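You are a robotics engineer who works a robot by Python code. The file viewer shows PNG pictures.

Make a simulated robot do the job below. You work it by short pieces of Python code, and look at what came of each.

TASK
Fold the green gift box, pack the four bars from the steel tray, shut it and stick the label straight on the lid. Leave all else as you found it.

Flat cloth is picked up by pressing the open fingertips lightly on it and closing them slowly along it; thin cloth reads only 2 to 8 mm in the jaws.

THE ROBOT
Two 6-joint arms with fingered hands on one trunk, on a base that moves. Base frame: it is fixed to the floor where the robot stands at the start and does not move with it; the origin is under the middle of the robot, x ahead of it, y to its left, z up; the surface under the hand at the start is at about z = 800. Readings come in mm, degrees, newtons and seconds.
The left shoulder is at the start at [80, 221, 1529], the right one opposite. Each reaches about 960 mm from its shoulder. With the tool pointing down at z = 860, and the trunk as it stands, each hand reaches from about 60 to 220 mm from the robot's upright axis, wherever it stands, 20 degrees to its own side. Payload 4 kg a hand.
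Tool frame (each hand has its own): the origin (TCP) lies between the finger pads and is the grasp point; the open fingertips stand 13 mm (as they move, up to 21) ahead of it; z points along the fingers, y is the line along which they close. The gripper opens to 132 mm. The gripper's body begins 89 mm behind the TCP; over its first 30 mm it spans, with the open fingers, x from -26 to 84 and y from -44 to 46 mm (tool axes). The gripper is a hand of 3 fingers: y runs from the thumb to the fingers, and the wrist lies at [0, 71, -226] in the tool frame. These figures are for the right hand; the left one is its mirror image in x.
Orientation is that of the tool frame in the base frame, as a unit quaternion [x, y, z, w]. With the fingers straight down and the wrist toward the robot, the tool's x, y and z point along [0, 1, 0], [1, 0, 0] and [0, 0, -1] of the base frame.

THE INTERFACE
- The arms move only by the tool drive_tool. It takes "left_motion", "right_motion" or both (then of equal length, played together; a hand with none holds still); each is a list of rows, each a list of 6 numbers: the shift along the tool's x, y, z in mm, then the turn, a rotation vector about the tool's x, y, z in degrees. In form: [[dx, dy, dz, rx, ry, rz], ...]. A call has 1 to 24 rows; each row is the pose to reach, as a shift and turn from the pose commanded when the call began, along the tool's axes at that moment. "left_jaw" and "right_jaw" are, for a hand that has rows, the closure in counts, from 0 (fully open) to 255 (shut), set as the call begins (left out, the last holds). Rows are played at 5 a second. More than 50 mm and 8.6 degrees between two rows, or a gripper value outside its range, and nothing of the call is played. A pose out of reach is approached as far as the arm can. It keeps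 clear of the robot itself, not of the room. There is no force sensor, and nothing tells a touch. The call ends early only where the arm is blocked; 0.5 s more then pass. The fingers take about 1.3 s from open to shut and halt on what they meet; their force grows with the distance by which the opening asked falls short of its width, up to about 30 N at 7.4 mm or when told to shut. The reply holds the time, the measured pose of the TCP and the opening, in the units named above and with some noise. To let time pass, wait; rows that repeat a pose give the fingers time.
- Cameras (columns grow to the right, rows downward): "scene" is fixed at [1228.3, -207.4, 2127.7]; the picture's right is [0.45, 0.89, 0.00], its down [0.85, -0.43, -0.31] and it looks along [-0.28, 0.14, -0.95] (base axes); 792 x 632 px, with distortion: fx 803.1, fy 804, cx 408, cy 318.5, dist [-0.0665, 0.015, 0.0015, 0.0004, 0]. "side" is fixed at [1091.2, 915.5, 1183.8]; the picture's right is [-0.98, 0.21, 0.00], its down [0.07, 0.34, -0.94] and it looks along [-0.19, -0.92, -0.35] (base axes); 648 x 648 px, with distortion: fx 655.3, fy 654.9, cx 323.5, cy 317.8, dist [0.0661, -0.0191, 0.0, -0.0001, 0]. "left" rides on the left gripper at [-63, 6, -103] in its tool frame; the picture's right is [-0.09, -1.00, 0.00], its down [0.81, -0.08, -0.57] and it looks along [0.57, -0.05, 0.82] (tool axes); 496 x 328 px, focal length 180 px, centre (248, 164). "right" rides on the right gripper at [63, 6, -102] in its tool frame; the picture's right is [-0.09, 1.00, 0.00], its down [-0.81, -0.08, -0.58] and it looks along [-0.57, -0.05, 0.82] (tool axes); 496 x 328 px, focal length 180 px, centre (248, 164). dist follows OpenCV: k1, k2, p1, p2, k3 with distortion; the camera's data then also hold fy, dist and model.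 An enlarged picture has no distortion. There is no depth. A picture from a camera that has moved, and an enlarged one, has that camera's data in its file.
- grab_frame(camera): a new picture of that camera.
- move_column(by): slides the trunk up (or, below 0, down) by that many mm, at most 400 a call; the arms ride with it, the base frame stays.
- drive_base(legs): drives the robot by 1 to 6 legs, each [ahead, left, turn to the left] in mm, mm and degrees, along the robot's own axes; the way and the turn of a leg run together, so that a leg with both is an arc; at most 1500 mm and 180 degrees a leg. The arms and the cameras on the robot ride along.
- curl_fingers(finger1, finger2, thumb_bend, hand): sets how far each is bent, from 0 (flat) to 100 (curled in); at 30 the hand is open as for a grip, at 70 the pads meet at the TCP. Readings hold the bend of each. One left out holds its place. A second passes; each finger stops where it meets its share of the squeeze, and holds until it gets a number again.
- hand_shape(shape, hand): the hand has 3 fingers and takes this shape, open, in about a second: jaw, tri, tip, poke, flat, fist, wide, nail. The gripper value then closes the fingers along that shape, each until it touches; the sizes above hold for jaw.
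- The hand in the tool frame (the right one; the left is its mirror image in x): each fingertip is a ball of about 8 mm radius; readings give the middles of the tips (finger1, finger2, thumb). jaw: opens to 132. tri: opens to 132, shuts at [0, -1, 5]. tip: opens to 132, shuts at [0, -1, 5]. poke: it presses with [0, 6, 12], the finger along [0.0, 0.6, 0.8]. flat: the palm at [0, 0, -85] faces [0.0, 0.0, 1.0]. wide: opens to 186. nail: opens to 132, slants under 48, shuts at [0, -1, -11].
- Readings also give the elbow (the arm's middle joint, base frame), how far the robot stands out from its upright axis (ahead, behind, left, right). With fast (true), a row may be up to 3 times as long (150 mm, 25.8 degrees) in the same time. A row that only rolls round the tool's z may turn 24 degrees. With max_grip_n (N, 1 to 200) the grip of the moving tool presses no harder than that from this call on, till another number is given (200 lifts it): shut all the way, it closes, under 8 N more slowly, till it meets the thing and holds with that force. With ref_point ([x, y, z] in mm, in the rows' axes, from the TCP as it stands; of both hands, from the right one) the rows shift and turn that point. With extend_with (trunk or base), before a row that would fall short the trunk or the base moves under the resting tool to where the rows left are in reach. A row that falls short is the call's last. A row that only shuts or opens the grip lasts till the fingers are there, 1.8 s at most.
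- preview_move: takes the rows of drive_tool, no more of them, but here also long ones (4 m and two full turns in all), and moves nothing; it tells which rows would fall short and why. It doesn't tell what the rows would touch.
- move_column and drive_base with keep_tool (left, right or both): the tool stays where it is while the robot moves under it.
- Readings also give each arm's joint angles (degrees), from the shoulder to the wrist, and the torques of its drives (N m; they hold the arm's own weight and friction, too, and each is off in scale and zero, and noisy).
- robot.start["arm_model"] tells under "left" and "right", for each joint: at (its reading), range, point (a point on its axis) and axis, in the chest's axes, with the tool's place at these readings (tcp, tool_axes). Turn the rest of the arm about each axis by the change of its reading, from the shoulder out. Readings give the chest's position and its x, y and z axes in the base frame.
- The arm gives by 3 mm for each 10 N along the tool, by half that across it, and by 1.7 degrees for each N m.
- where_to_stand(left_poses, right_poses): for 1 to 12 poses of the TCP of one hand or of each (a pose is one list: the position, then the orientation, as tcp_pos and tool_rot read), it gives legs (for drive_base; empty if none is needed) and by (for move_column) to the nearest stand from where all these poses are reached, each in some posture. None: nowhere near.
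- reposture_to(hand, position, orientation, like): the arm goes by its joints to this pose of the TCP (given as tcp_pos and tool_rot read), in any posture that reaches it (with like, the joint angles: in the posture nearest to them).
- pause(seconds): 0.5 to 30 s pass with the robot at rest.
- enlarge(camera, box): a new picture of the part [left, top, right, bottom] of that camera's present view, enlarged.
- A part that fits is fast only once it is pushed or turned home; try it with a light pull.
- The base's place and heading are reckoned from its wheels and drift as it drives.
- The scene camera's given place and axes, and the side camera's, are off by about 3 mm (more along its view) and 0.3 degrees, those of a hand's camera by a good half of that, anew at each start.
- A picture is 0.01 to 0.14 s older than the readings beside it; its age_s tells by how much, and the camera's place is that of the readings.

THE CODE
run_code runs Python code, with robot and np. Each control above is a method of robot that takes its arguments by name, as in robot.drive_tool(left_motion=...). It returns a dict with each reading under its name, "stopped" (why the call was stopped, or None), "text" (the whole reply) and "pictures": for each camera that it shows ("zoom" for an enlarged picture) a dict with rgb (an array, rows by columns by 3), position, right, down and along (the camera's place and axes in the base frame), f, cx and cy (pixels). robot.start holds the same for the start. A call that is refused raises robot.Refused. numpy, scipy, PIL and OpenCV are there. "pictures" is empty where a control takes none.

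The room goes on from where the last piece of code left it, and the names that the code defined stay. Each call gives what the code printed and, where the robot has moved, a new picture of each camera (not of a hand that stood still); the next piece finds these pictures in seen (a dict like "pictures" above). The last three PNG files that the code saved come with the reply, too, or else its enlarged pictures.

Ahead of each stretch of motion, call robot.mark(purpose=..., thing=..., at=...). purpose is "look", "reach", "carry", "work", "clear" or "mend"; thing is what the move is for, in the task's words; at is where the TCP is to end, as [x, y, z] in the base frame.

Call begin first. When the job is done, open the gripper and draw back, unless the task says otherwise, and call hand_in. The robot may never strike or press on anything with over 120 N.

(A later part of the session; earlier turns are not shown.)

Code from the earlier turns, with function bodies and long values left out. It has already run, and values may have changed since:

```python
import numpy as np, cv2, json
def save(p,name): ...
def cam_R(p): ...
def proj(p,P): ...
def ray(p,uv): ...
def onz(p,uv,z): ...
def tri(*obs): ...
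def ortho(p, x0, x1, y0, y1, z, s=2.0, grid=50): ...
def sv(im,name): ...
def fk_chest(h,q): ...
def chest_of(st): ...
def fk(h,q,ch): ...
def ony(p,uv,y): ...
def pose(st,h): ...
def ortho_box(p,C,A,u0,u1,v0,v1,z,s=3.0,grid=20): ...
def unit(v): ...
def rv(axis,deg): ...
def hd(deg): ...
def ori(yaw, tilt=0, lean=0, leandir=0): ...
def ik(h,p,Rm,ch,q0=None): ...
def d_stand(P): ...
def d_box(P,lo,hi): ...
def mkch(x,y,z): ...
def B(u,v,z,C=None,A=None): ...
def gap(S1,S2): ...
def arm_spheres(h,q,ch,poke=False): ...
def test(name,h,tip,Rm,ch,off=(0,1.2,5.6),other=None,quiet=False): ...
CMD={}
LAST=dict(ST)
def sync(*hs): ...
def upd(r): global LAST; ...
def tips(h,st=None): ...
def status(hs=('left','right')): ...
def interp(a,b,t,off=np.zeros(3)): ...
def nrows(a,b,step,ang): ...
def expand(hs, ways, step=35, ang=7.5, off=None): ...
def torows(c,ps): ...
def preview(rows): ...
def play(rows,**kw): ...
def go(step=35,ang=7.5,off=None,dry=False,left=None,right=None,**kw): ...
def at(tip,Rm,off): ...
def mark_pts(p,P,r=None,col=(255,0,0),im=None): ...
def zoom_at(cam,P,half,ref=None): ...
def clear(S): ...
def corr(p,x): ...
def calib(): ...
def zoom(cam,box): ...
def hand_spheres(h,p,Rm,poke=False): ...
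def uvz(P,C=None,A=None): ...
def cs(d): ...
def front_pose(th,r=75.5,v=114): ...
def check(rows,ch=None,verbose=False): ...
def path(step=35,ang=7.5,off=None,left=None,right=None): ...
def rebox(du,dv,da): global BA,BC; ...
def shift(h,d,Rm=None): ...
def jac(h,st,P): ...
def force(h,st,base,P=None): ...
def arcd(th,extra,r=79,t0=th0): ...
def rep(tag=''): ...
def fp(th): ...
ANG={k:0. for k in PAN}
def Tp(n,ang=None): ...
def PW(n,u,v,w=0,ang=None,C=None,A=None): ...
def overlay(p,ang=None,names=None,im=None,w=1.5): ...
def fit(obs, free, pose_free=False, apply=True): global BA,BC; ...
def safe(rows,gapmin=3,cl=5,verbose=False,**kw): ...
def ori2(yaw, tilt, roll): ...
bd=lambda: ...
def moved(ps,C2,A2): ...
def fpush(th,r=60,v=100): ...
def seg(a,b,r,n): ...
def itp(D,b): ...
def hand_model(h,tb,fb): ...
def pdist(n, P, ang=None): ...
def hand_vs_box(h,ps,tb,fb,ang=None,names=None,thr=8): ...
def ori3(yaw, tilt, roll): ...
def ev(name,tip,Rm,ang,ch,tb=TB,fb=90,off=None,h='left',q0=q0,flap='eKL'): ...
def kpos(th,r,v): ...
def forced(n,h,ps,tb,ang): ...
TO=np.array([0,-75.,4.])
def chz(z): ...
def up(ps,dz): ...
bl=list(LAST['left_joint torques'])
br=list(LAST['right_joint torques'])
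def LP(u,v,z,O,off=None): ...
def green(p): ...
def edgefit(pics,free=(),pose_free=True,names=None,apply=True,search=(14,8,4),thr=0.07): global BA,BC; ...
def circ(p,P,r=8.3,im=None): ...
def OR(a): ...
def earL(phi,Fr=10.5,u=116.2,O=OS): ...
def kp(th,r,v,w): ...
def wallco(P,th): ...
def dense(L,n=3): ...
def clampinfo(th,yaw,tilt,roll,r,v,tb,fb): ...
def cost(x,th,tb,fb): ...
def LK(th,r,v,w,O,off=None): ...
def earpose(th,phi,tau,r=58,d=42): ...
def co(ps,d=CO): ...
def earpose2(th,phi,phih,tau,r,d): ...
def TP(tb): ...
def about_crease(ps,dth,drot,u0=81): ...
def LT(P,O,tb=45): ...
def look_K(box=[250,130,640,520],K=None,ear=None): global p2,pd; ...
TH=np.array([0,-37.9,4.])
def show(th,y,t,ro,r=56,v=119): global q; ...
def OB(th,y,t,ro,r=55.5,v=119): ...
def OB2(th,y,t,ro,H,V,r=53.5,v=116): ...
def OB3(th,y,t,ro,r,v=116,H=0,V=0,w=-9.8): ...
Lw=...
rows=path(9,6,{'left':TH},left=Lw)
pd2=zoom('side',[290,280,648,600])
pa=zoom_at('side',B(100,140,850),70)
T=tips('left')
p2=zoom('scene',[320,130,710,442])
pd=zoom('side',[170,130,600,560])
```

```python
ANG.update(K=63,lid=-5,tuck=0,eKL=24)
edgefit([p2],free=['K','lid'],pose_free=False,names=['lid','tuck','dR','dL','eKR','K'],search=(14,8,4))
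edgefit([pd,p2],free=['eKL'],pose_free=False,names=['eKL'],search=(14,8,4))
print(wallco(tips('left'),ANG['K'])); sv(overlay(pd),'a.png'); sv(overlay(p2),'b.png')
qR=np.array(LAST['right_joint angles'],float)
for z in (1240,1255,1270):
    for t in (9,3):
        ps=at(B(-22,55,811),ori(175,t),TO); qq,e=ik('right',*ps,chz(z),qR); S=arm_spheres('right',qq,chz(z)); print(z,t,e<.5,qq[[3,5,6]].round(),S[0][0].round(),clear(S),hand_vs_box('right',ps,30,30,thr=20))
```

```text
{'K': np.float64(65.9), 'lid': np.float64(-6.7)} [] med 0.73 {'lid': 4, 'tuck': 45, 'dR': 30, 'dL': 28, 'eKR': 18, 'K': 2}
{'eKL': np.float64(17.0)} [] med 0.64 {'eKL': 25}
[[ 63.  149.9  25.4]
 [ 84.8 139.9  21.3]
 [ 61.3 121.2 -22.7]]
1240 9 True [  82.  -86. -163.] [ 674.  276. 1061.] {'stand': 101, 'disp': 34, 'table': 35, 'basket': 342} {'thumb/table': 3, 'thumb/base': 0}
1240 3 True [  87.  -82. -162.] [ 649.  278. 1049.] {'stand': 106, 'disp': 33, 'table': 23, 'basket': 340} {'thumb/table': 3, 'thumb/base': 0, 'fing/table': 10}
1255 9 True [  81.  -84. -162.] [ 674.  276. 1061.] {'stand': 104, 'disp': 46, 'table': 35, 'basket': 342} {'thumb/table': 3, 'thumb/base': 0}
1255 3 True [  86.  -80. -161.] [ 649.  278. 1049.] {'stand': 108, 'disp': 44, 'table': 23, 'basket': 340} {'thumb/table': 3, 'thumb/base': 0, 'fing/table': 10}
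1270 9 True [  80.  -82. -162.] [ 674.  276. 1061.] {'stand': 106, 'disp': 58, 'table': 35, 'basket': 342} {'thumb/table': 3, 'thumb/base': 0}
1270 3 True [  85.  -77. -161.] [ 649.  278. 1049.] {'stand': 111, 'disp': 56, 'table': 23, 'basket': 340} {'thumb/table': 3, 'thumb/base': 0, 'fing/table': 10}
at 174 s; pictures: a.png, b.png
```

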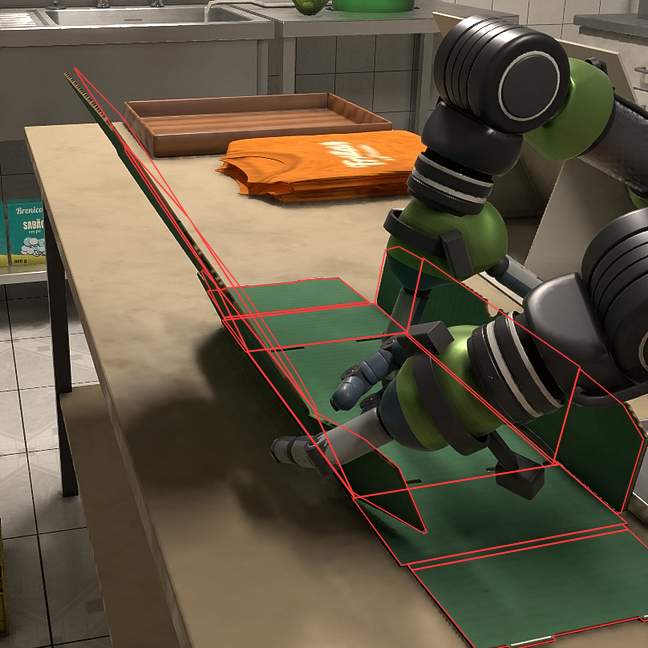

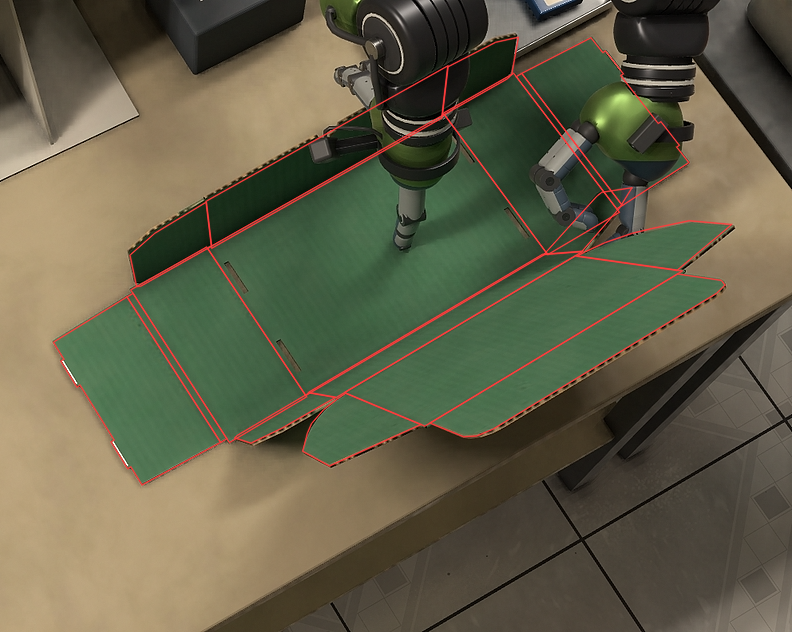

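```python
robot.mark(purpose='mend',thing='back wall of the gift box: new holds for bending it further',at=[float(x) for x in LAST['left_tcp_pos']])
r=upd(robot.move_column(by=62,keep_tool='both')); status(); print('FR',force('right',LAST,br)[0])
RH=at(B(-22,55,811),ori(176,9),TO)
PC=at(kp(76,66,116,-10)+np.array([2,0,-2.5]),ori3(-79,74,76),np.array([0,-34,4.]))
print(uvz(PC[0]+PC[1]@np.array([0,-52,4.])),wallco(PC[0]+PC[1]@np.array([0,-52,4.]),66),wallco(np.array([[-11.6,-21.7,-39],[11.9,-21.9,-38.4]])@PC[1].T+PC[0],66))
```

```text
l tcp [880.4 321.5 869.3] off [-2.4 -1.7  2.4] [-0.1 -0.4  0.2] w 39.4 q [  -8   45   50   22  -44 -117] {'stand': 389, 'disp': 237, 'table': 41, 'basket': 128}
   tips [[882.1, 367.5, 867.4], [894.5, 358.9, 886.6], [927.7, 349.6, 847.6]] bend [97.0, 96.0, 48.0] tq [-0.51, 14.26, -3.86, 4.96, 0.53, 1.03, -0.12]
r tcp [743.1 250.  839.5] off [ 8.5 -0.8 17.2] [-0.7 -5.4  0.3] w 131.1 q [ -10   45   64   -7  -89 -161] {'stand': 77, 'disp': 72, 'table': 77, 'basket': 368}
   tips [[670.4, 250.1, 859.8], [675.7, 274.0, 859.7], [812.5, 238.5, 810.0]] bend [30.0, 30.0, 29.0] tq [-2.22, -3.57, 1.72, -5.74, 1.69, -6.04, 0.11]
chest [53.3, 355.5, 1239.0] t 175.4 gap 63
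FR [-18.6   2.  -25.5]
[125.9 119.  855.9] [[ 68.4 119.  -18.7]] [[ 60.8 157.5  18.3]
 [ 83.4 151.4  21.1]]
at 175 s; pictures: scene, left, side
```

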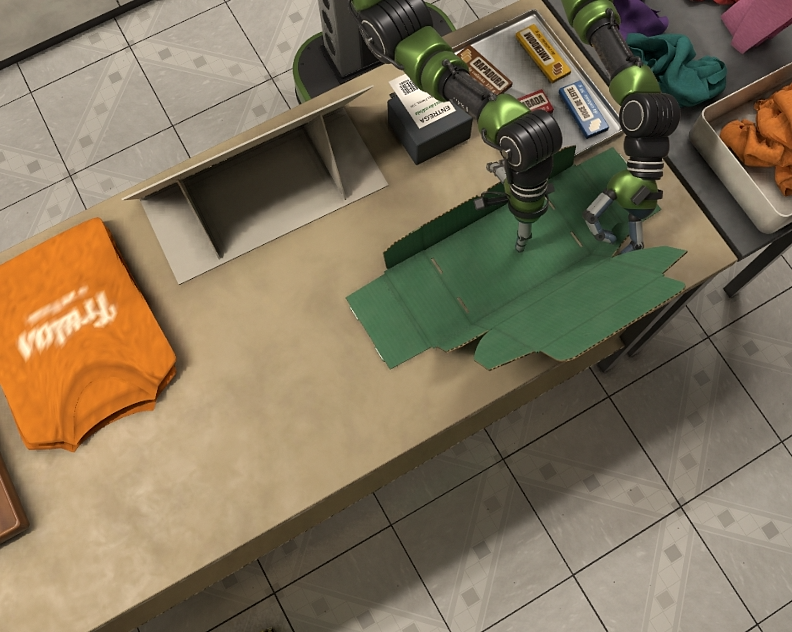

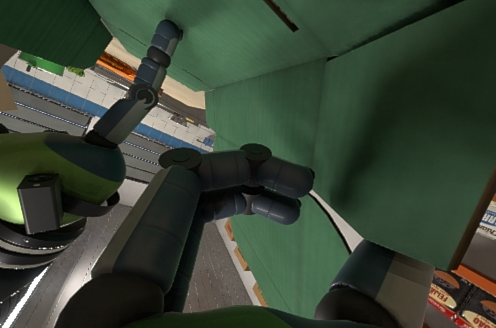

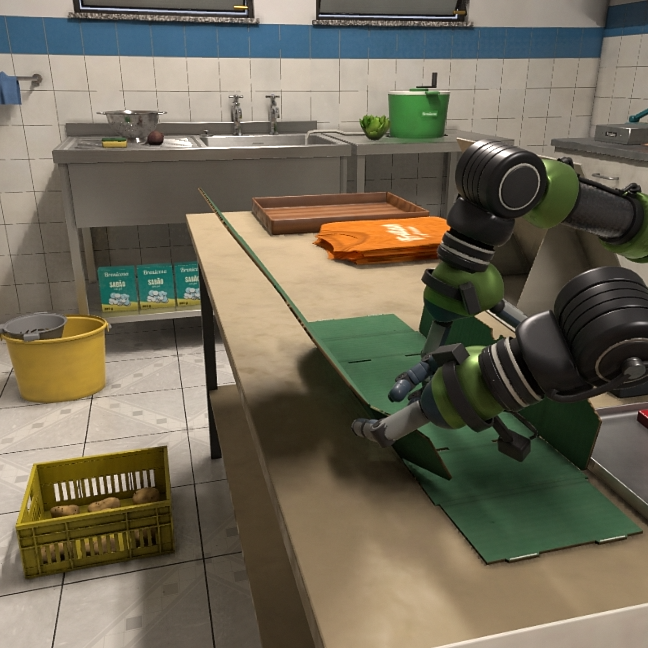

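```python
Rw=[shift('right',(-3,0,33)),up(RH,7)]
Lw=[interp(CMD['left'],PC,0.4,np.zeros(3)),PC]
robot.mark(purpose='mend',thing='floor and back wall of the gift box: new holds',at=[float(x) for x in RH[0]])
rows=path([20,20],6.5,{'right':TO},left=Lw,right=Rw)
for b in rows['right']: print(hand_vs_box('right',b,30,30,thr=15))
r=safe(rows); br=list(LAST['right_joint torques']); bl2=list(LAST['left_joint torques']); print(uvz(tips('right')[2]))
r=upd(robot.curl_fingers(finger2=50,hand='left')); status(); print(LAST['left_fingertips'])
p2=zoom('scene',[320,130,710,442]); pd=zoom('side',[170,130,600,560]); pd2=zoom('side',[290,280,648,600])
edgefit([p2,pd2],names=['oR','iR','iL','oL'],search=(14,6,4))
ANG.update(K=63)
edgefit([p2],free=['K','lid'],pose_free=False,names=['lid','tuck','dR','dL','eKR','K'],search=(20,10,4))
print(wallco(tips('left'),ANG['K'])); sv(overlay(pd),'a.png'); sv(overlay(p2),'b.png')
```

```text
{'thumb/table': -4, 'thumb/base': -8}
{'thumb/table': 12, 'thumb/base': 9}
{'thumb/table': 11, 'thumb/base': 8}
{'thumb/table': 11, 'thumb/base': 8}
{'thumb/table': 10, 'thumb/base': 7}
rows 5 {'err': 0, 'gap': 69, 'dq': 9, 'stand': 75, 'disp': 32, 'table': 17, 'basket': 70}
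[-24.8  54.5 817.3]
l tcp [873.5 332.6 872.8] off [-2.3  0.2  3.7] [-0.3 -0.  -0.1] w 39.6 q [  -5   45   43   57  -37 -153] {'stand': 406, 'disp': 246, 'table': 21, 'basket': 69}
   tips [[884.2, 377.0, 866.3], [849.0, 319.8, 890.7], [930.7, 349.7, 859.6]] bend [97.0, 57.0, 48.0] tq [-0.31, 14.21, -4.01, 5.43, 0.99, 0.53, -0.09]
r tcp [706.7 270.3 833.6] off [-3.  -1.1 -0.1] [0.2 0.2 0.5] w 131.2 q [ -14   33   85   -9  -88 -164] {'stand': 99, 'disp': 31, 'table': 41, 'basket': 345}
   tips [[631.9, 262.8, 840.8], [634.7, 287.1, 840.9], [780.2, 265.6, 817.2]] bend [30.0, 30.0, 29.0] tq [0.3, 26.38, 1.89, 4.31, -0.24, 0.55, 0.06]
chest [55.6, 356.6, 1240.3] t 179.2 gap 85
[[-12.4, -22.5, -38.3], [12.4, 30.4, 2.8], [0.5, -61.1, -2.2]]
{} [-2.8  0.1  0.1] med 0.69 {'oR': 14, 'iR': 78, 'iL': 12, 'oL': 14}
box [806.3 213.3] 4.554273983998296
{'K': np.float64(54.0), 'lid': np.float64(26.5)} [] med 0.28 {'eKR': 18, 'K': 1}
[[ 58.5 157.1  30.6]
 [ 55.  102.8  77. ]
 [ 79.  126.1  -9.1]]
at 179 s; pictures: scene, right, left, side, a.png, b.png
```

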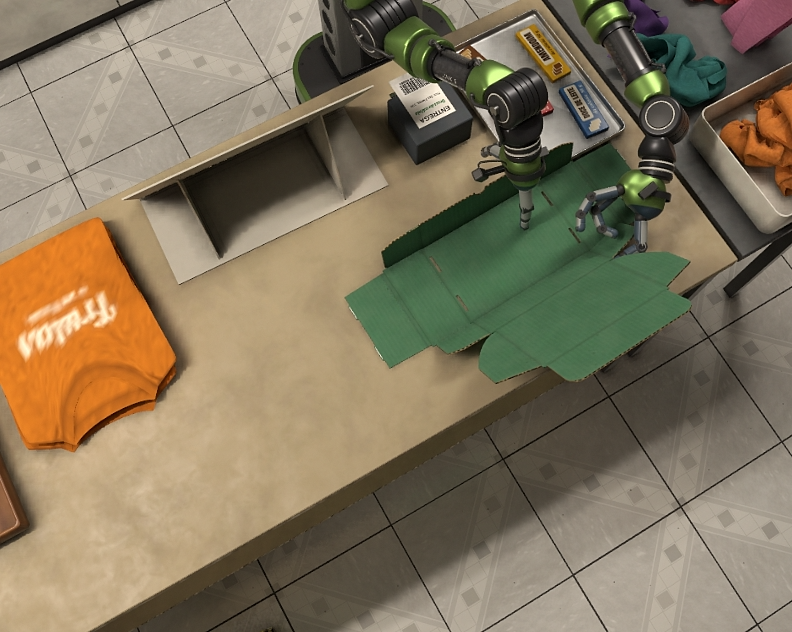

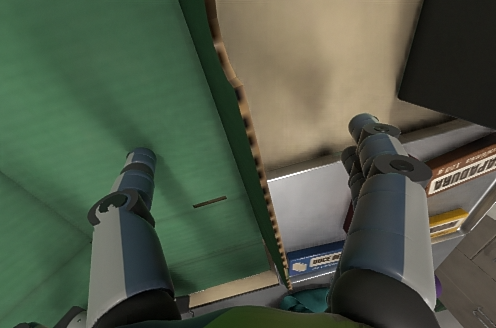

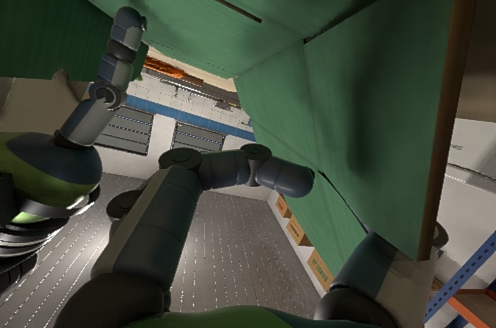

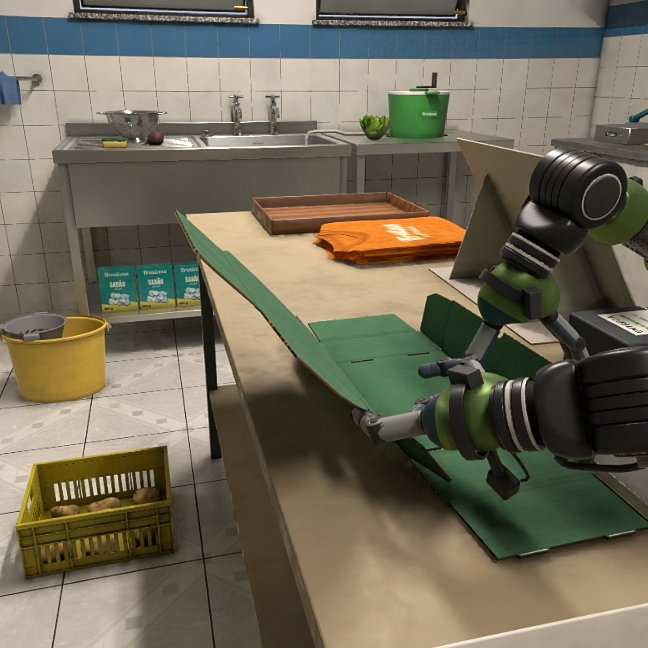

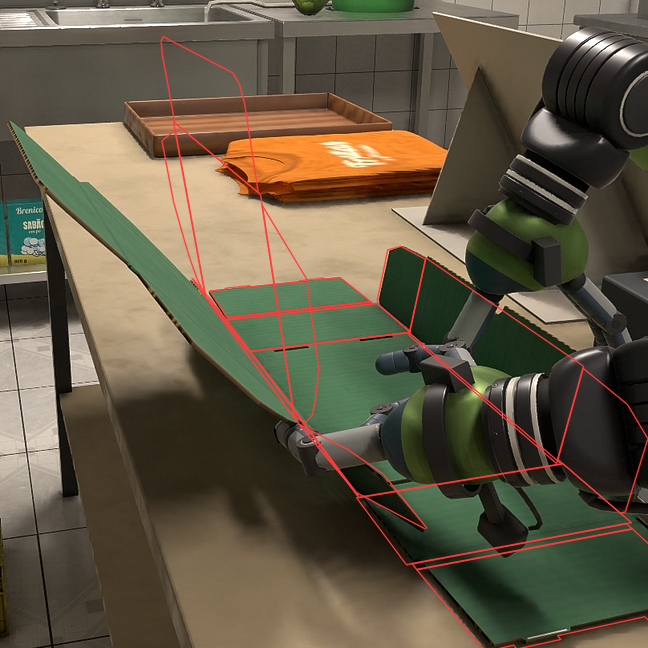

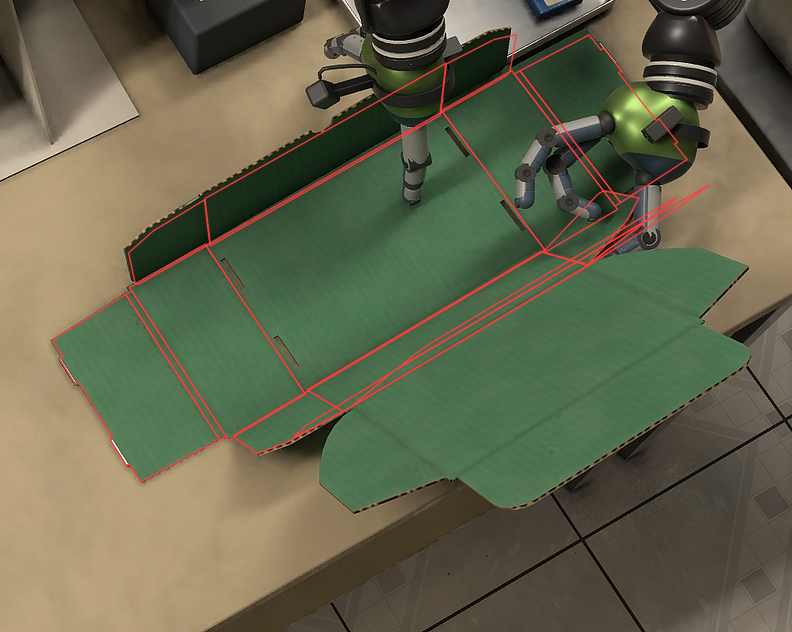

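```python
ANG.update(K=54,lid=-8)
edgefit([p2],free=['K','lid'],pose_free=False,names=['lid','tuck','dR','dL','eKR','K'],search=(20,10,4))
pa=zoom_at('side',B(110,130,850),70); sv(circ(pa,tips('left'),9),'a.png')
pb=zoom('side',[400,380,648,628]); sv(overlay(pb),'b.png')
pc=zoom('scene',[530,110,720,262]); sv(overlay(pc),'c.png')
```

```text
{'K': np.float64(54.3), 'lid': np.float64(-7.3)} [] med 0.96 {'lid': 3, 'tuck': 44, 'dR': 30, 'dL': 29, 'eKR': 18, 'K': 1}
at 179 s; pictures: a.png, b.png, c.png
```

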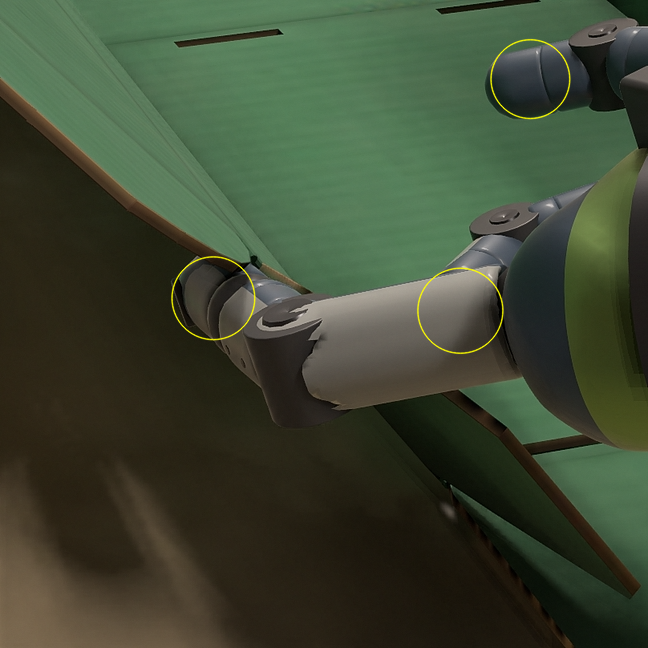

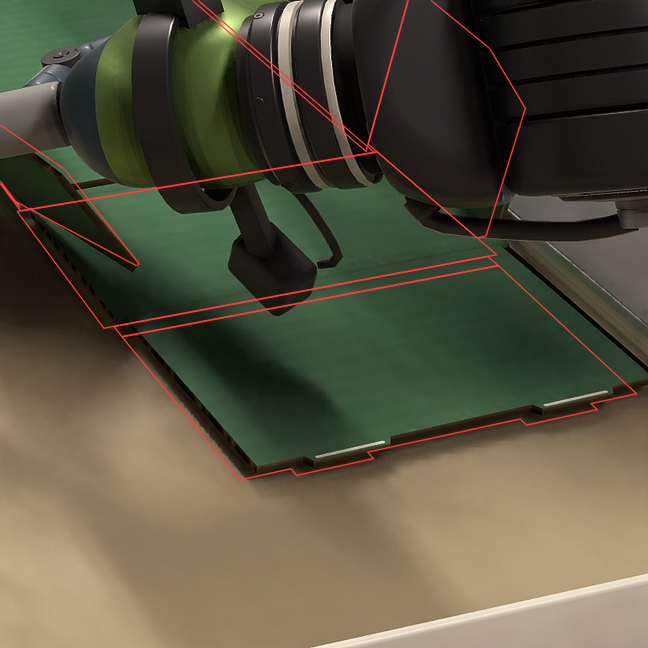

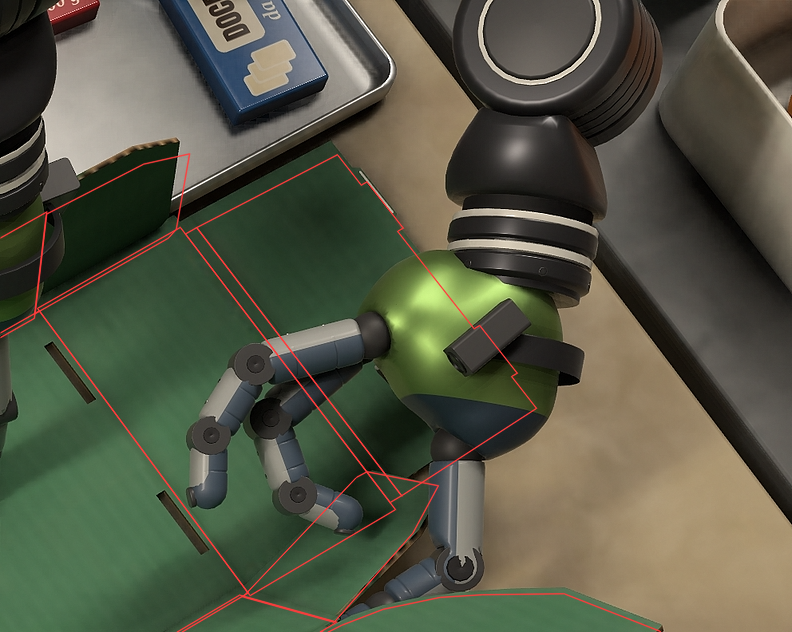

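```python
robot.mark(purpose='work',thing='floor of the gift box: hold it down',at=[float(x) for x in RH[0]])
rows=path(13,8,None,right=[shift('right',(2,0,-25))])
r=safe(rows)
robot.mark(purpose='work',thing='back wall of the gift box: bend it past upright so it stays',at=[float(x) for x in LAST['left_tcp_pos']])
r=upd(robot.curl_fingers(thumb_bend=58,hand='left')); r=upd(robot.pause(seconds=0.6)); status(); print(LAST['left_fingertips'],'FR',force('right',LAST,br)[0],uvz(tips('right')[2]))
p2=zoom('scene',[320,130,710,442]); pd=zoom('side',[170,130,600,560]); pd2=zoom('side',[290,280,648,600])
edgefit([p2,pd2],names=['oR','iR','iL','oL'],search=(14,6,4))
ANG.update(K=75)
try: edgefit([pd],free=['K'],pose_free=False,names=['lid','tuck','dR','dL','eKR','K'],search=(30,15,6))
except Exception as e: print(e)
print(wallco(tips('left'),ANG['K'])); sv(overlay(pd),'a.png'); sv(overlay(p2),'b.png')
```

```text
rows 2 {'err': 0, 'gap': 75, 'dq': 2, 'stand': 98, 'disp': 31, 'table': 17, 'basket': 340}
l tcp [870.8 333.9 873.5] off [-5.   1.5  4.4] [-0.3 -0.1  0. ] w 32.1 q [  -5   46   42   57  -37 -154] {'stand': 404, 'disp': 245, 'table': 22, 'basket': 70}
   tips [[880.1, 377.7, 867.3], [837.4, 315.3, 893.0], [899.5, 334.8, 864.7]] bend [97.0, 50.0, 61.0] tq [-1.39, 14.13, -3.59, 5.97, 0.94, 0.11, -0.02]
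r tcp [711.1 272.1 821.2] off [-0.6  0.7 12.5] [-0.2 -3.2  0. ] w 131.3 q [ -14   31   85  -10  -83 -163] {'stand': 103, 'disp': 33, 'table': 26, 'basket': 341}
   tips [[635.9, 265.3, 823.9], [638.9, 289.5, 824.0], [785.9, 267.3, 809.7]] bend [30.0, 30.0, 30.0] tq [0.32, 11.2, 1.59, -2.38, 0.87, 0.28, 0.13]
chest [52.0, 356.6, 1239.6] t 182.2 gap 81
[[-12.4, -21.1, -38.0], [12.5, 40.6, 6.2], [-0.2, -29.3, 6.8]] FR [  8.3   2.7 -21.2] [-16.1  55.5 809.7]
{} [-0.2 -0.4  0.9] med 0.82 {'oR': 29, 'iR': 59, 'iL': 56, 'oL': 28}
box [806.1 212.9] 5.50057651000995
{'K': np.float64(79.2)} [] med 0.54 {'lid': 11, 'tuck': 44, 'dR': 30, 'dL': 25, 'eKR': 25, 'K': 30}
[[ 66.7 157.    4.2]
 [ 82.8  98.9  56.6]
 [ 67.  112.5 -11.3]]
at 182 s; pictures: scene, right, left, side, a.png, b.png
```

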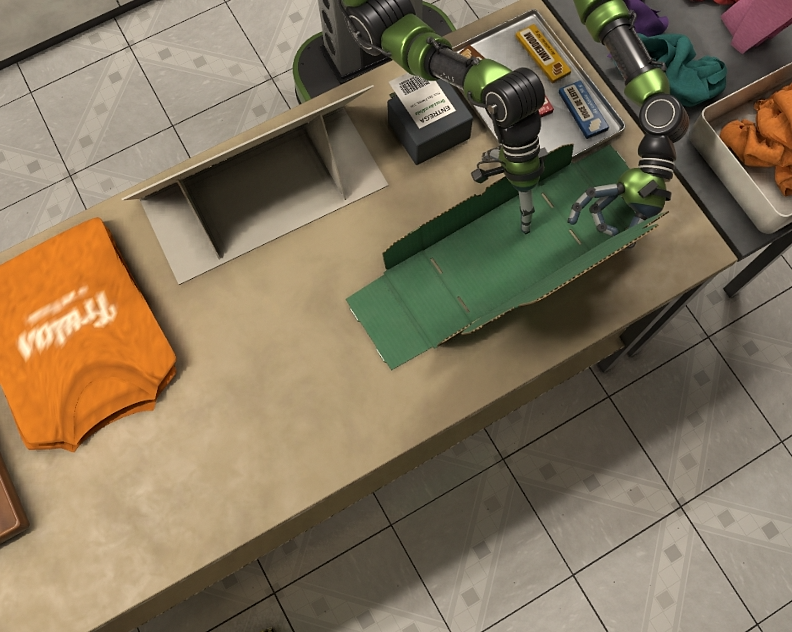

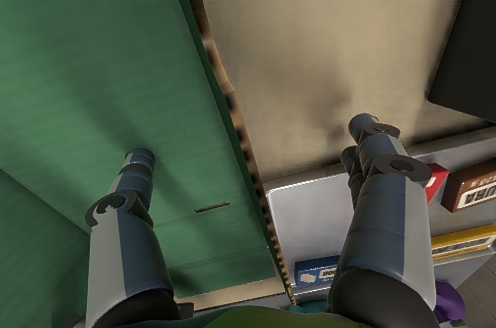

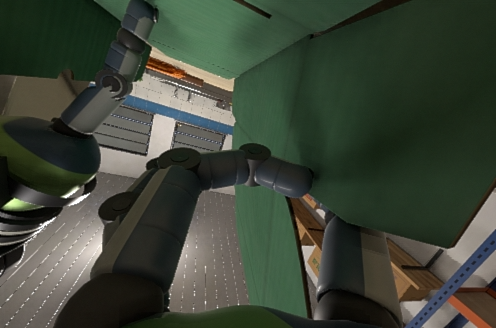

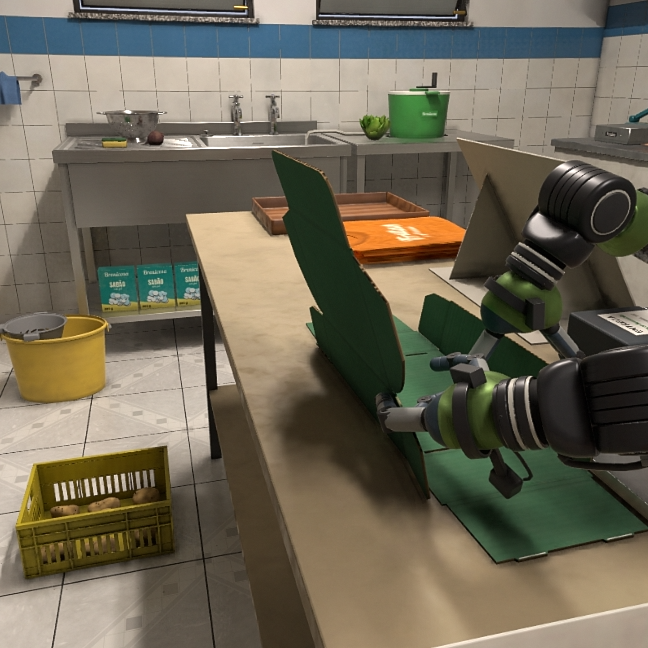

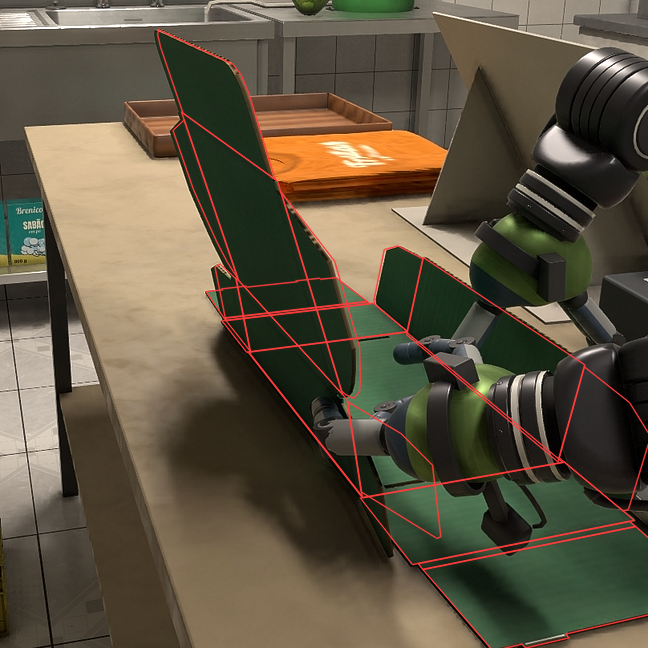

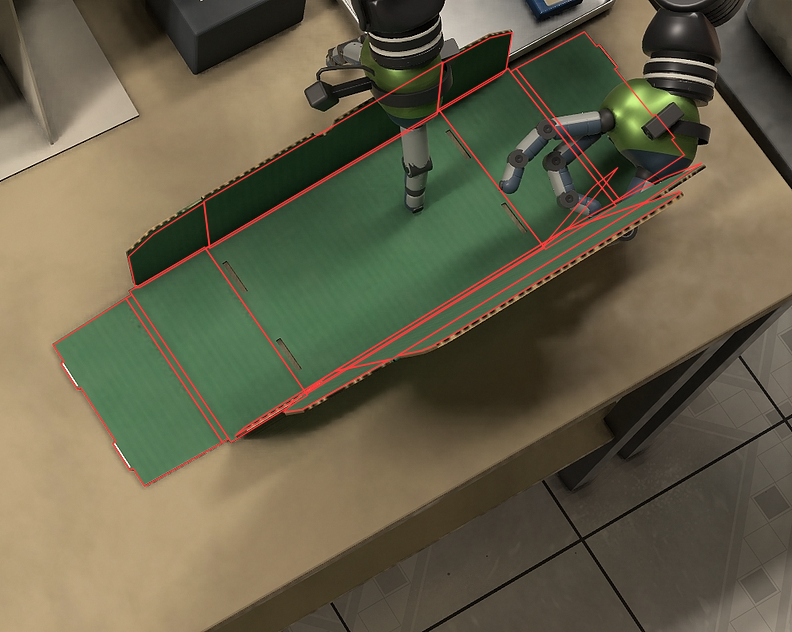

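```python
TH=np.array([0,-35,5.]); print(wallco(CMD['left'][0]+CMD['left'][1]@TH,79.2))
def OB4(th,y,t,ro,H,V,r=66.5,v=111.5): return at(kp(th,r,v,-10.3)+np.array([-0.4*H+3,0,-0.65*V-3]),ori3(y,t,ro),TH)
Lw=[OB4(86,-80,74,80,6,1),OB4(98,-80,74,84,8,3),OB4(112,-78,72,85,8,6),OB4(125,-76,66,85,8,9)]
robot.mark(purpose='work',thing='back wall of the gift box: bend it past upright so it stays',at=[float(x) for x in Lw[-1][0]])
rows=path(9,5,{'left':TH},left=Lw,right=[shift('right',(0,0,-7))]*4)
r=safe(rows); status()
T=tips('left'); print(uvz(T),LAST['left_fingertips'],'FL',force('left',LAST,bl2)[0],'FR',force('right',LAST,br)[0])
p2=zoom('scene',[320,130,710,442]); pd=zoom('side',[250,130,648,528]); pd2=zoom('side',[290,280,648,600])
edgefit([p2,pd2],names=['oR','iR','iL','oL'],search=(14,6,4))
ANG.update(K=122,lid=-7,tuck=0,eKL=-5)
edgefit([pd,p2],free=['K','lid'],pose_free=False,names=['lid','tuck','dR','eKR'],search=(30,15,8,4))
print(wallco(T,ANG['K'])); sv(overlay(pd),'a.png'); sv(overlay(p2),'b.png')
```

```text
[[ 63.9 113.1 -22.3]]
rows 9 {'err': 0, 'gap': 39, 'dq': 7, 'stand': 99, 'disp': 33, 'table': 10, 'basket': 66}
l tcp [807.  323.  861.9] off [-4.6 -0.6  4.5] [-0.  -0.5 -0.1] w 35.0 q [  -8   30   70   38  -40 -143] {'stand': 357, 'disp': 178, 'table': 23, 'basket': 95}
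   tips [[816.5, 369.7, 866.0], [771.6, 301.7, 873.7], [840.6, 326.4, 856.9]] bend [98.0, 50.0, 60.0] tq [-2.11, 9.77, -3.98, 4.7, 1.02, -0.75, -0.13]
r tcp [712.1 271.7 819.4] off [ 0.4  0.3 17.7] [-0.2 -4.7  0. ] w 130.3 q [ -14   30   86  -11  -82 -163] {'stand': 104, 'disp': 33, 'table': 22, 'basket': 341}
   tips [[636.9, 264.9, 820.2], [639.9, 289.1, 820.3], [786.6, 266.2, 810.2]] bend [30.0, 30.0, 31.0] tq [1.02, 4.11, 1.62, -4.88, 0.89, -0.5, 0.16]
chest [48.7, 356.3, 1238.7] t 184.6 gap 46
[[ 25.3 155.1 866. ]
 [-25.8  91.7 873.7]
 [ 45.2 109.7 856.9]] [[-12.0, -21.6, -40.9], [12.5, 40.6, 6.2], [0.0, -33.5, 6.5]] FL [-4.6 -1.1 -1.8] FR [  9.6   1.9 -28.3]
{} [ 0.2  0.1 -0.1] med 0.63 {'oR': 23, 'iR': 59, 'iL': 55, 'oL': 31}
box [806.3 212.9] 5.445613505131564
{'K': np.float64(131.8), 'lid': np.float64(-9.4)} [] med 0.67 {'lid': 9, 'tuck': 74, 'dR': 42, 'eKR': 42}
[[ 85.8 155.   -1.5]
 [125.6  91.6  31.4]
 [ 65.7 109.7 -10.3]]
at 185 s; pictures: scene, left, side, a.png, b.png
```

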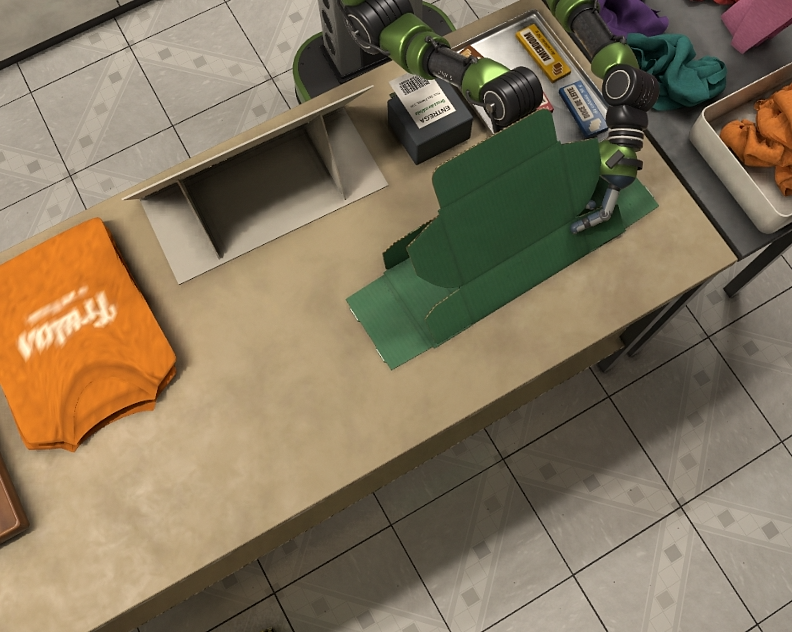

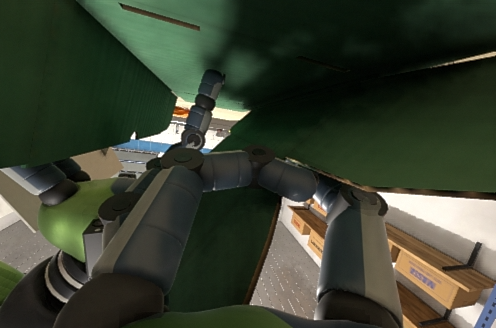

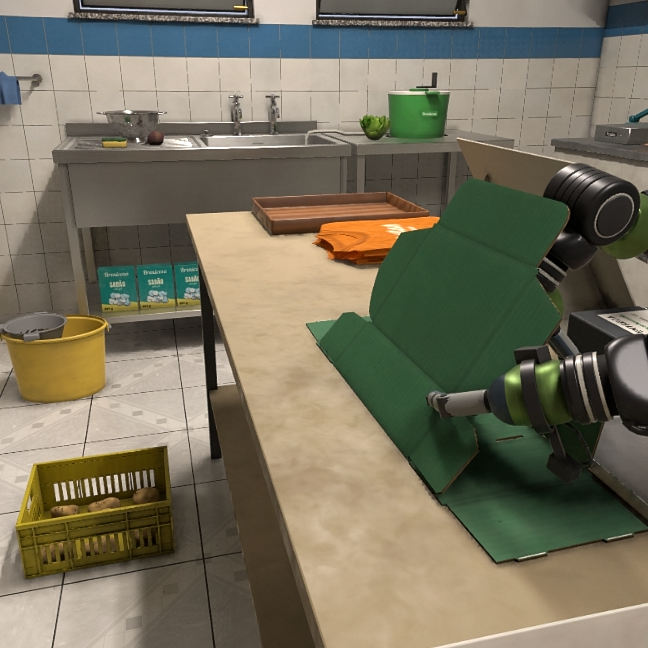

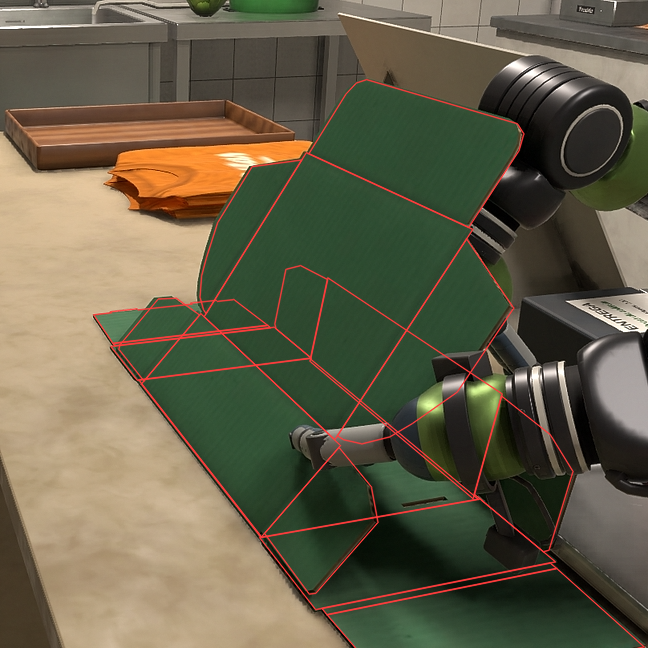

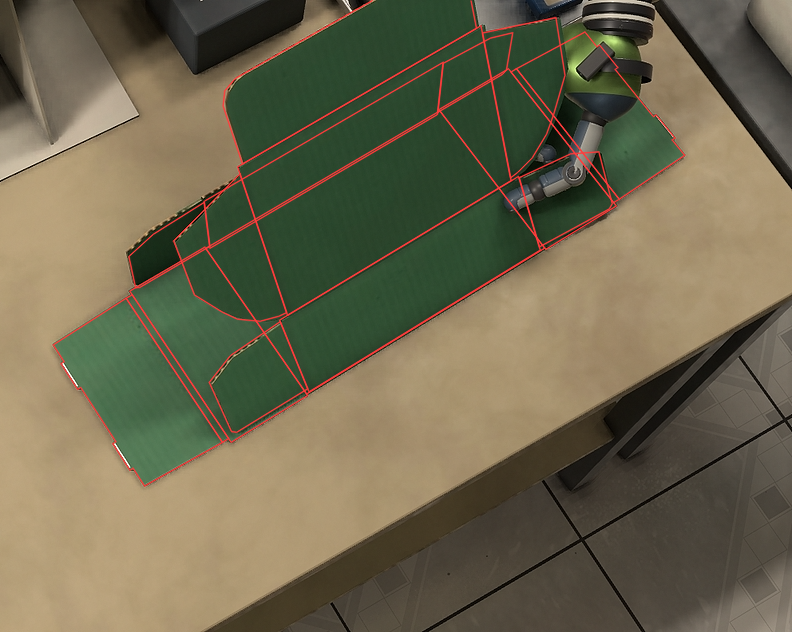

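```python
tipc=CMD['left'][0]+CMD['left'][1]@TH; wc=wallco(tipc,131.8)[0]; print(wc)
Lw=[at(kp(140,wc[0],wc[1],wc[2]+1),ori3(-76,62,85),TH),at(kp(148,wc[0],wc[1],wc[2]+2.5),ori3(-76,58,85),TH)]
robot.mark(purpose='work',thing='back wall of the gift box: bend it past upright so it stays',at=[float(x) for x in Lw[-1][0]])
rows=path(7,5,{'left':TH},left=Lw)
r=safe(rows); status()
T=tips('left'); print(uvz(T),LAST['left_fingertips'],'FL',force('left',LAST,bl2)[0],'FR',force('right',LAST,br)[0])
p2=zoom('scene',[320,100,710,412]); pd=zoom('side',[250,130,648,528]); pd2=zoom('side',[290,280,648,600])
edgefit([p2,pd2],names=['oR','iR','iL','oL'],search=(14,6,4))
ANG.update(K=146,lid=-24,tuck=-2,eKL=-3)
edgefit([pd,p2],free=['K','lid'],pose_free=False,names=['lid','tuck','dR','eKR'],search=(30,15,8,4))
print(wallco(T,ANG['K'])); sv(overlay(pd),'a.png'); sv(overlay(p2),'b.png')
```

```text
[ 58.5 111.5 -11.8]
rows 4 {'err': 0, 'gap': 44, 'dq': 3, 'stand': 351, 'disp': 168, 'table': 21, 'basket': 99}
l tcp [798.3 325.3 855.4] off [ 0.9  3.8 10.2] [-3.1 -1.5 -0.9] w 34.6 q [  -8   30   73   32  -43 -141] {'stand': 352, 'disp': 170, 'table': 27, 'basket': 106}
   tips [[809.1, 368.4, 861.7], [762.8, 303.6, 866.0], [835.3, 329.1, 849.0]] bend [97.0, 50.0, 58.0] tq [-5.5, 5.18, -4.14, 2.52, 0.13, -3.7, -0.78]
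r tcp [712.6 272.1 819. ] off [ 0.9  0.7 17.3] [-0.3 -4.6  0. ] w 129.0 q [ -14   30   86  -11  -82 -163] {'stand': 104, 'disp': 33, 'table': 22, 'basket': 341}
   tips [[637.4, 265.3, 819.9], [640.4, 289.5, 820.0], [786.9, 267.1, 811.1]] bend [30.0, 30.0, 32.0] tq [-0.09, 4.91, 1.8, -4.8, 1.47, -0.51, 0.17]
chest [49.5, 357.4, 1238.7] t 186.0 gap 45
[[ 17.5 154.5 861.7]
 [-34.7  94.3 866. ]
 [ 39.9 112.9 849. ]] [[-11.8, -21.5, -37.6], [12.5, 40.6, 6.2], [-0.6, -37.0, 7.4]] FL [-15.9   2.3  -7.2] FR [  8.7   3.8 -27.7]
{} [-0.2  0.1  0.1] med 0.61 {'oR': 24, 'iR': 59, 'iL': 54, 'oL': 27}
box [806.1 213.1] 5.550014418519051
{'K': np.float64(137.7), 'lid': np.float64(-17.3)} [] med 0.65 {'lid': 6, 'tuck': 90, 'dR': 43, 'eKR': 30}
[[ 87.5 154.4  -2.5]
 [129.1  94.3  29.5]
 [ 62.4 112.7  -8.1]]
at 186 s; pictures: scene, left, side, a.png, b.png
```

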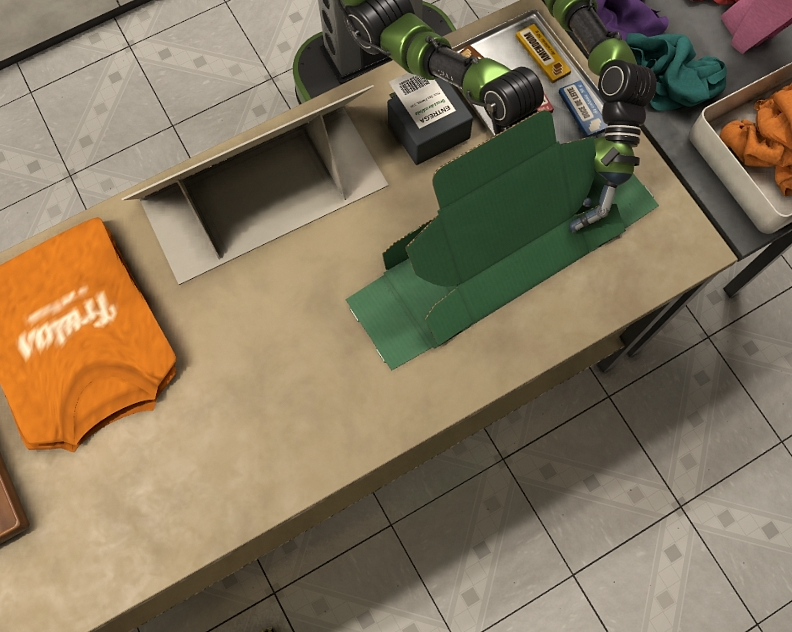

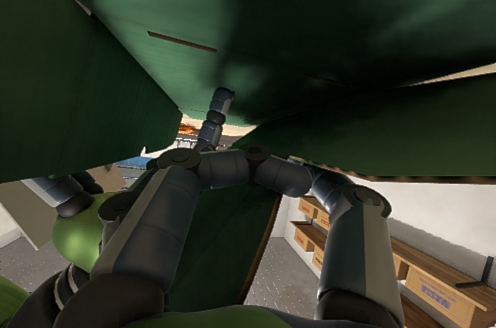

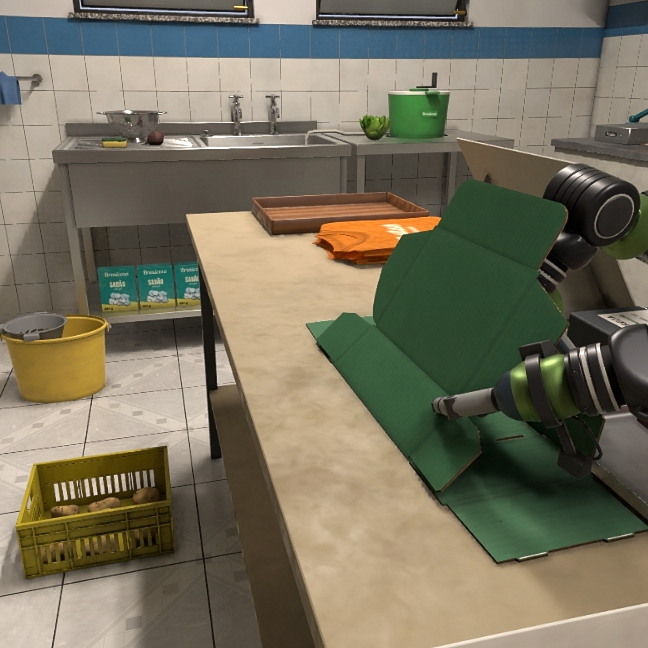

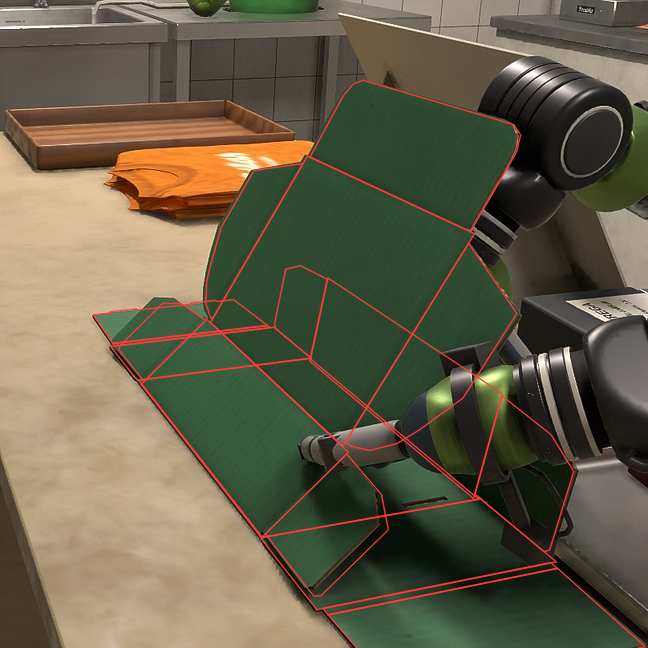

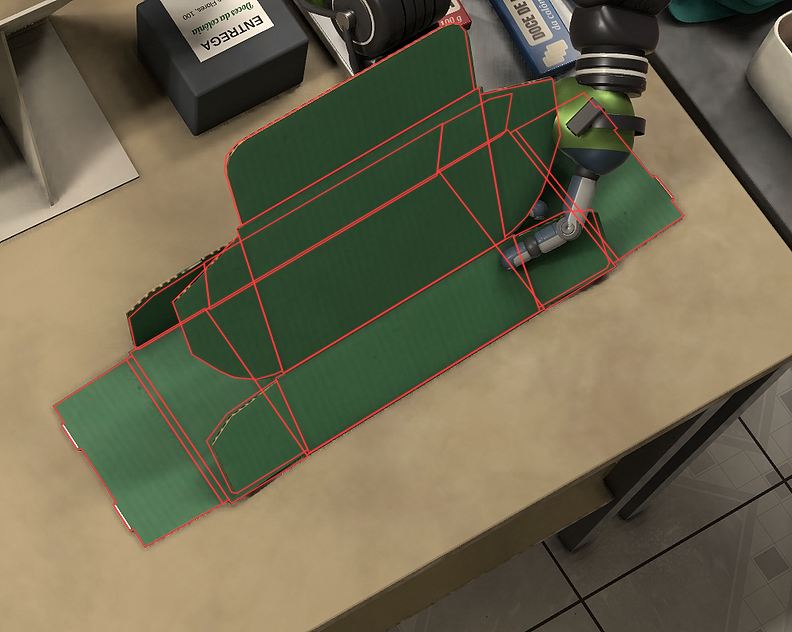

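```python
robot.mark(purpose='clear',thing='back wall of the gift box',at=[float(x) for x in OB4(62,-74,66,66,0,0,r=63)[0]])
r=upd(robot.curl_fingers(finger1=50,hand='left')); print(LAST['left_fingertips'])
Lw=[OB4(126,-76,62,85,6,5,r=62),OB4(108,-77,64,82,4,1,r=63),OB4(92,-77,65,76,0,0,r=63),OB4(80,-76,66,72,0,0,r=63),OB4(70,-75,66,68,0,0,r=63),OB4(60,-74,66,66,0,0,r=63)]
rows=path([11,11,10,7,5,5],5,{'left':TH},left=Lw)
r=safe(rows); r=upd(robot.pause(seconds=1.0)); status()
T=tips('left'); print(uvz(T),LAST['left_fingertips'])
p2=zoom('scene',[320,130,710,442]); pd=zoom('side',[170,130,600,560]); pd2=zoom('side',[290,280,648,600])
edgefit([p2,pd2],names=['oR','iR','iL','oL'],search=(14,6,4))
ANG.update(K=72,lid=-9,tuck=0,eKL=8)
try: edgefit([p2],free=['K','lid'],pose_free=False,names=['lid','tuck','dR','dL','eKR'],search=(30,15,8,4))
except Exception as e: print(e)
print(wallco(T,ANG['K'])); sv(overlay(pd),'a.png'); sv(overlay(p2),'b.png')
```

```text
[[-11.7, 24.0, -0.9], [12.5, 40.6, 6.2], [-0.6, -37.0, 7.4]]
rows 16 {'err': 0, 'gap': 45, 'dq': 4, 'stand': 356, 'disp': 176, 'table': 26, 'basket': 103}
l tcp [884.2 324.4 867.7] off [-4.6 -1.4  5.3] [ 0.1 -0.5 -0.1] w 53.2 q [  -8   47   44   29  -40 -124] {'stand': 400, 'disp': 245, 'table': 37, 'basket': 115}
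   tips [[846.8, 306.4, 870.2], [857.9, 299.2, 890.4], [908.7, 330.3, 854.9]] bend [51.0, 50.0, 62.0] tq [-0.43, 13.44, -3.92, 4.54, 0.51, 0.23, -0.05]
r tcp [711.6 271.5 818.6] off [-0.1  0.1 16.9] [-0.3 -4.6  0.3] w 131.3 q [ -14   30   85  -11  -82 -163] {'stand': 104, 'disp': 34, 'table': 22, 'basket': 340}
   tips [[636.4, 264.4, 819.5], [639.3, 288.6, 819.6], [785.9, 266.2, 809.3]] bend [30.0, 30.0, 30.0] tq [0.67, 2.94, 1.77, -5.15, 1.1, -1.62, 0.12]
chest [49.2, 357.0, 1239.2] t 192.1 gap 77
[[ 49.5  88.9 870.2]
 [ 59.9  80.7 890.4]
 [113.5 106.8 854.9]] [[-11.6, 39.6, 5.3], [12.5, 40.6, 6.2], [-0.3, -27.6, 6.3]]
{} [ 0.1 -0.1  0.1] med 0.86 {'oR': 32, 'iR': 66, 'iL': 54, 'oL': 26}
box [806.3 212.9] 5.596064648536705
{'K': np.float64(72.7), 'lid': np.float64(-6.8)} [] med 0.55 {'lid': 7, 'tuck': 45, 'dR': 27, 'dL': 25}
[[ 56.7  89.   50.7]
 [ 79.1  80.8  46.8]
 [ 61.1 106.8 -15. ]]
at 192 s; pictures: scene, left, side, a.png, b.png
```

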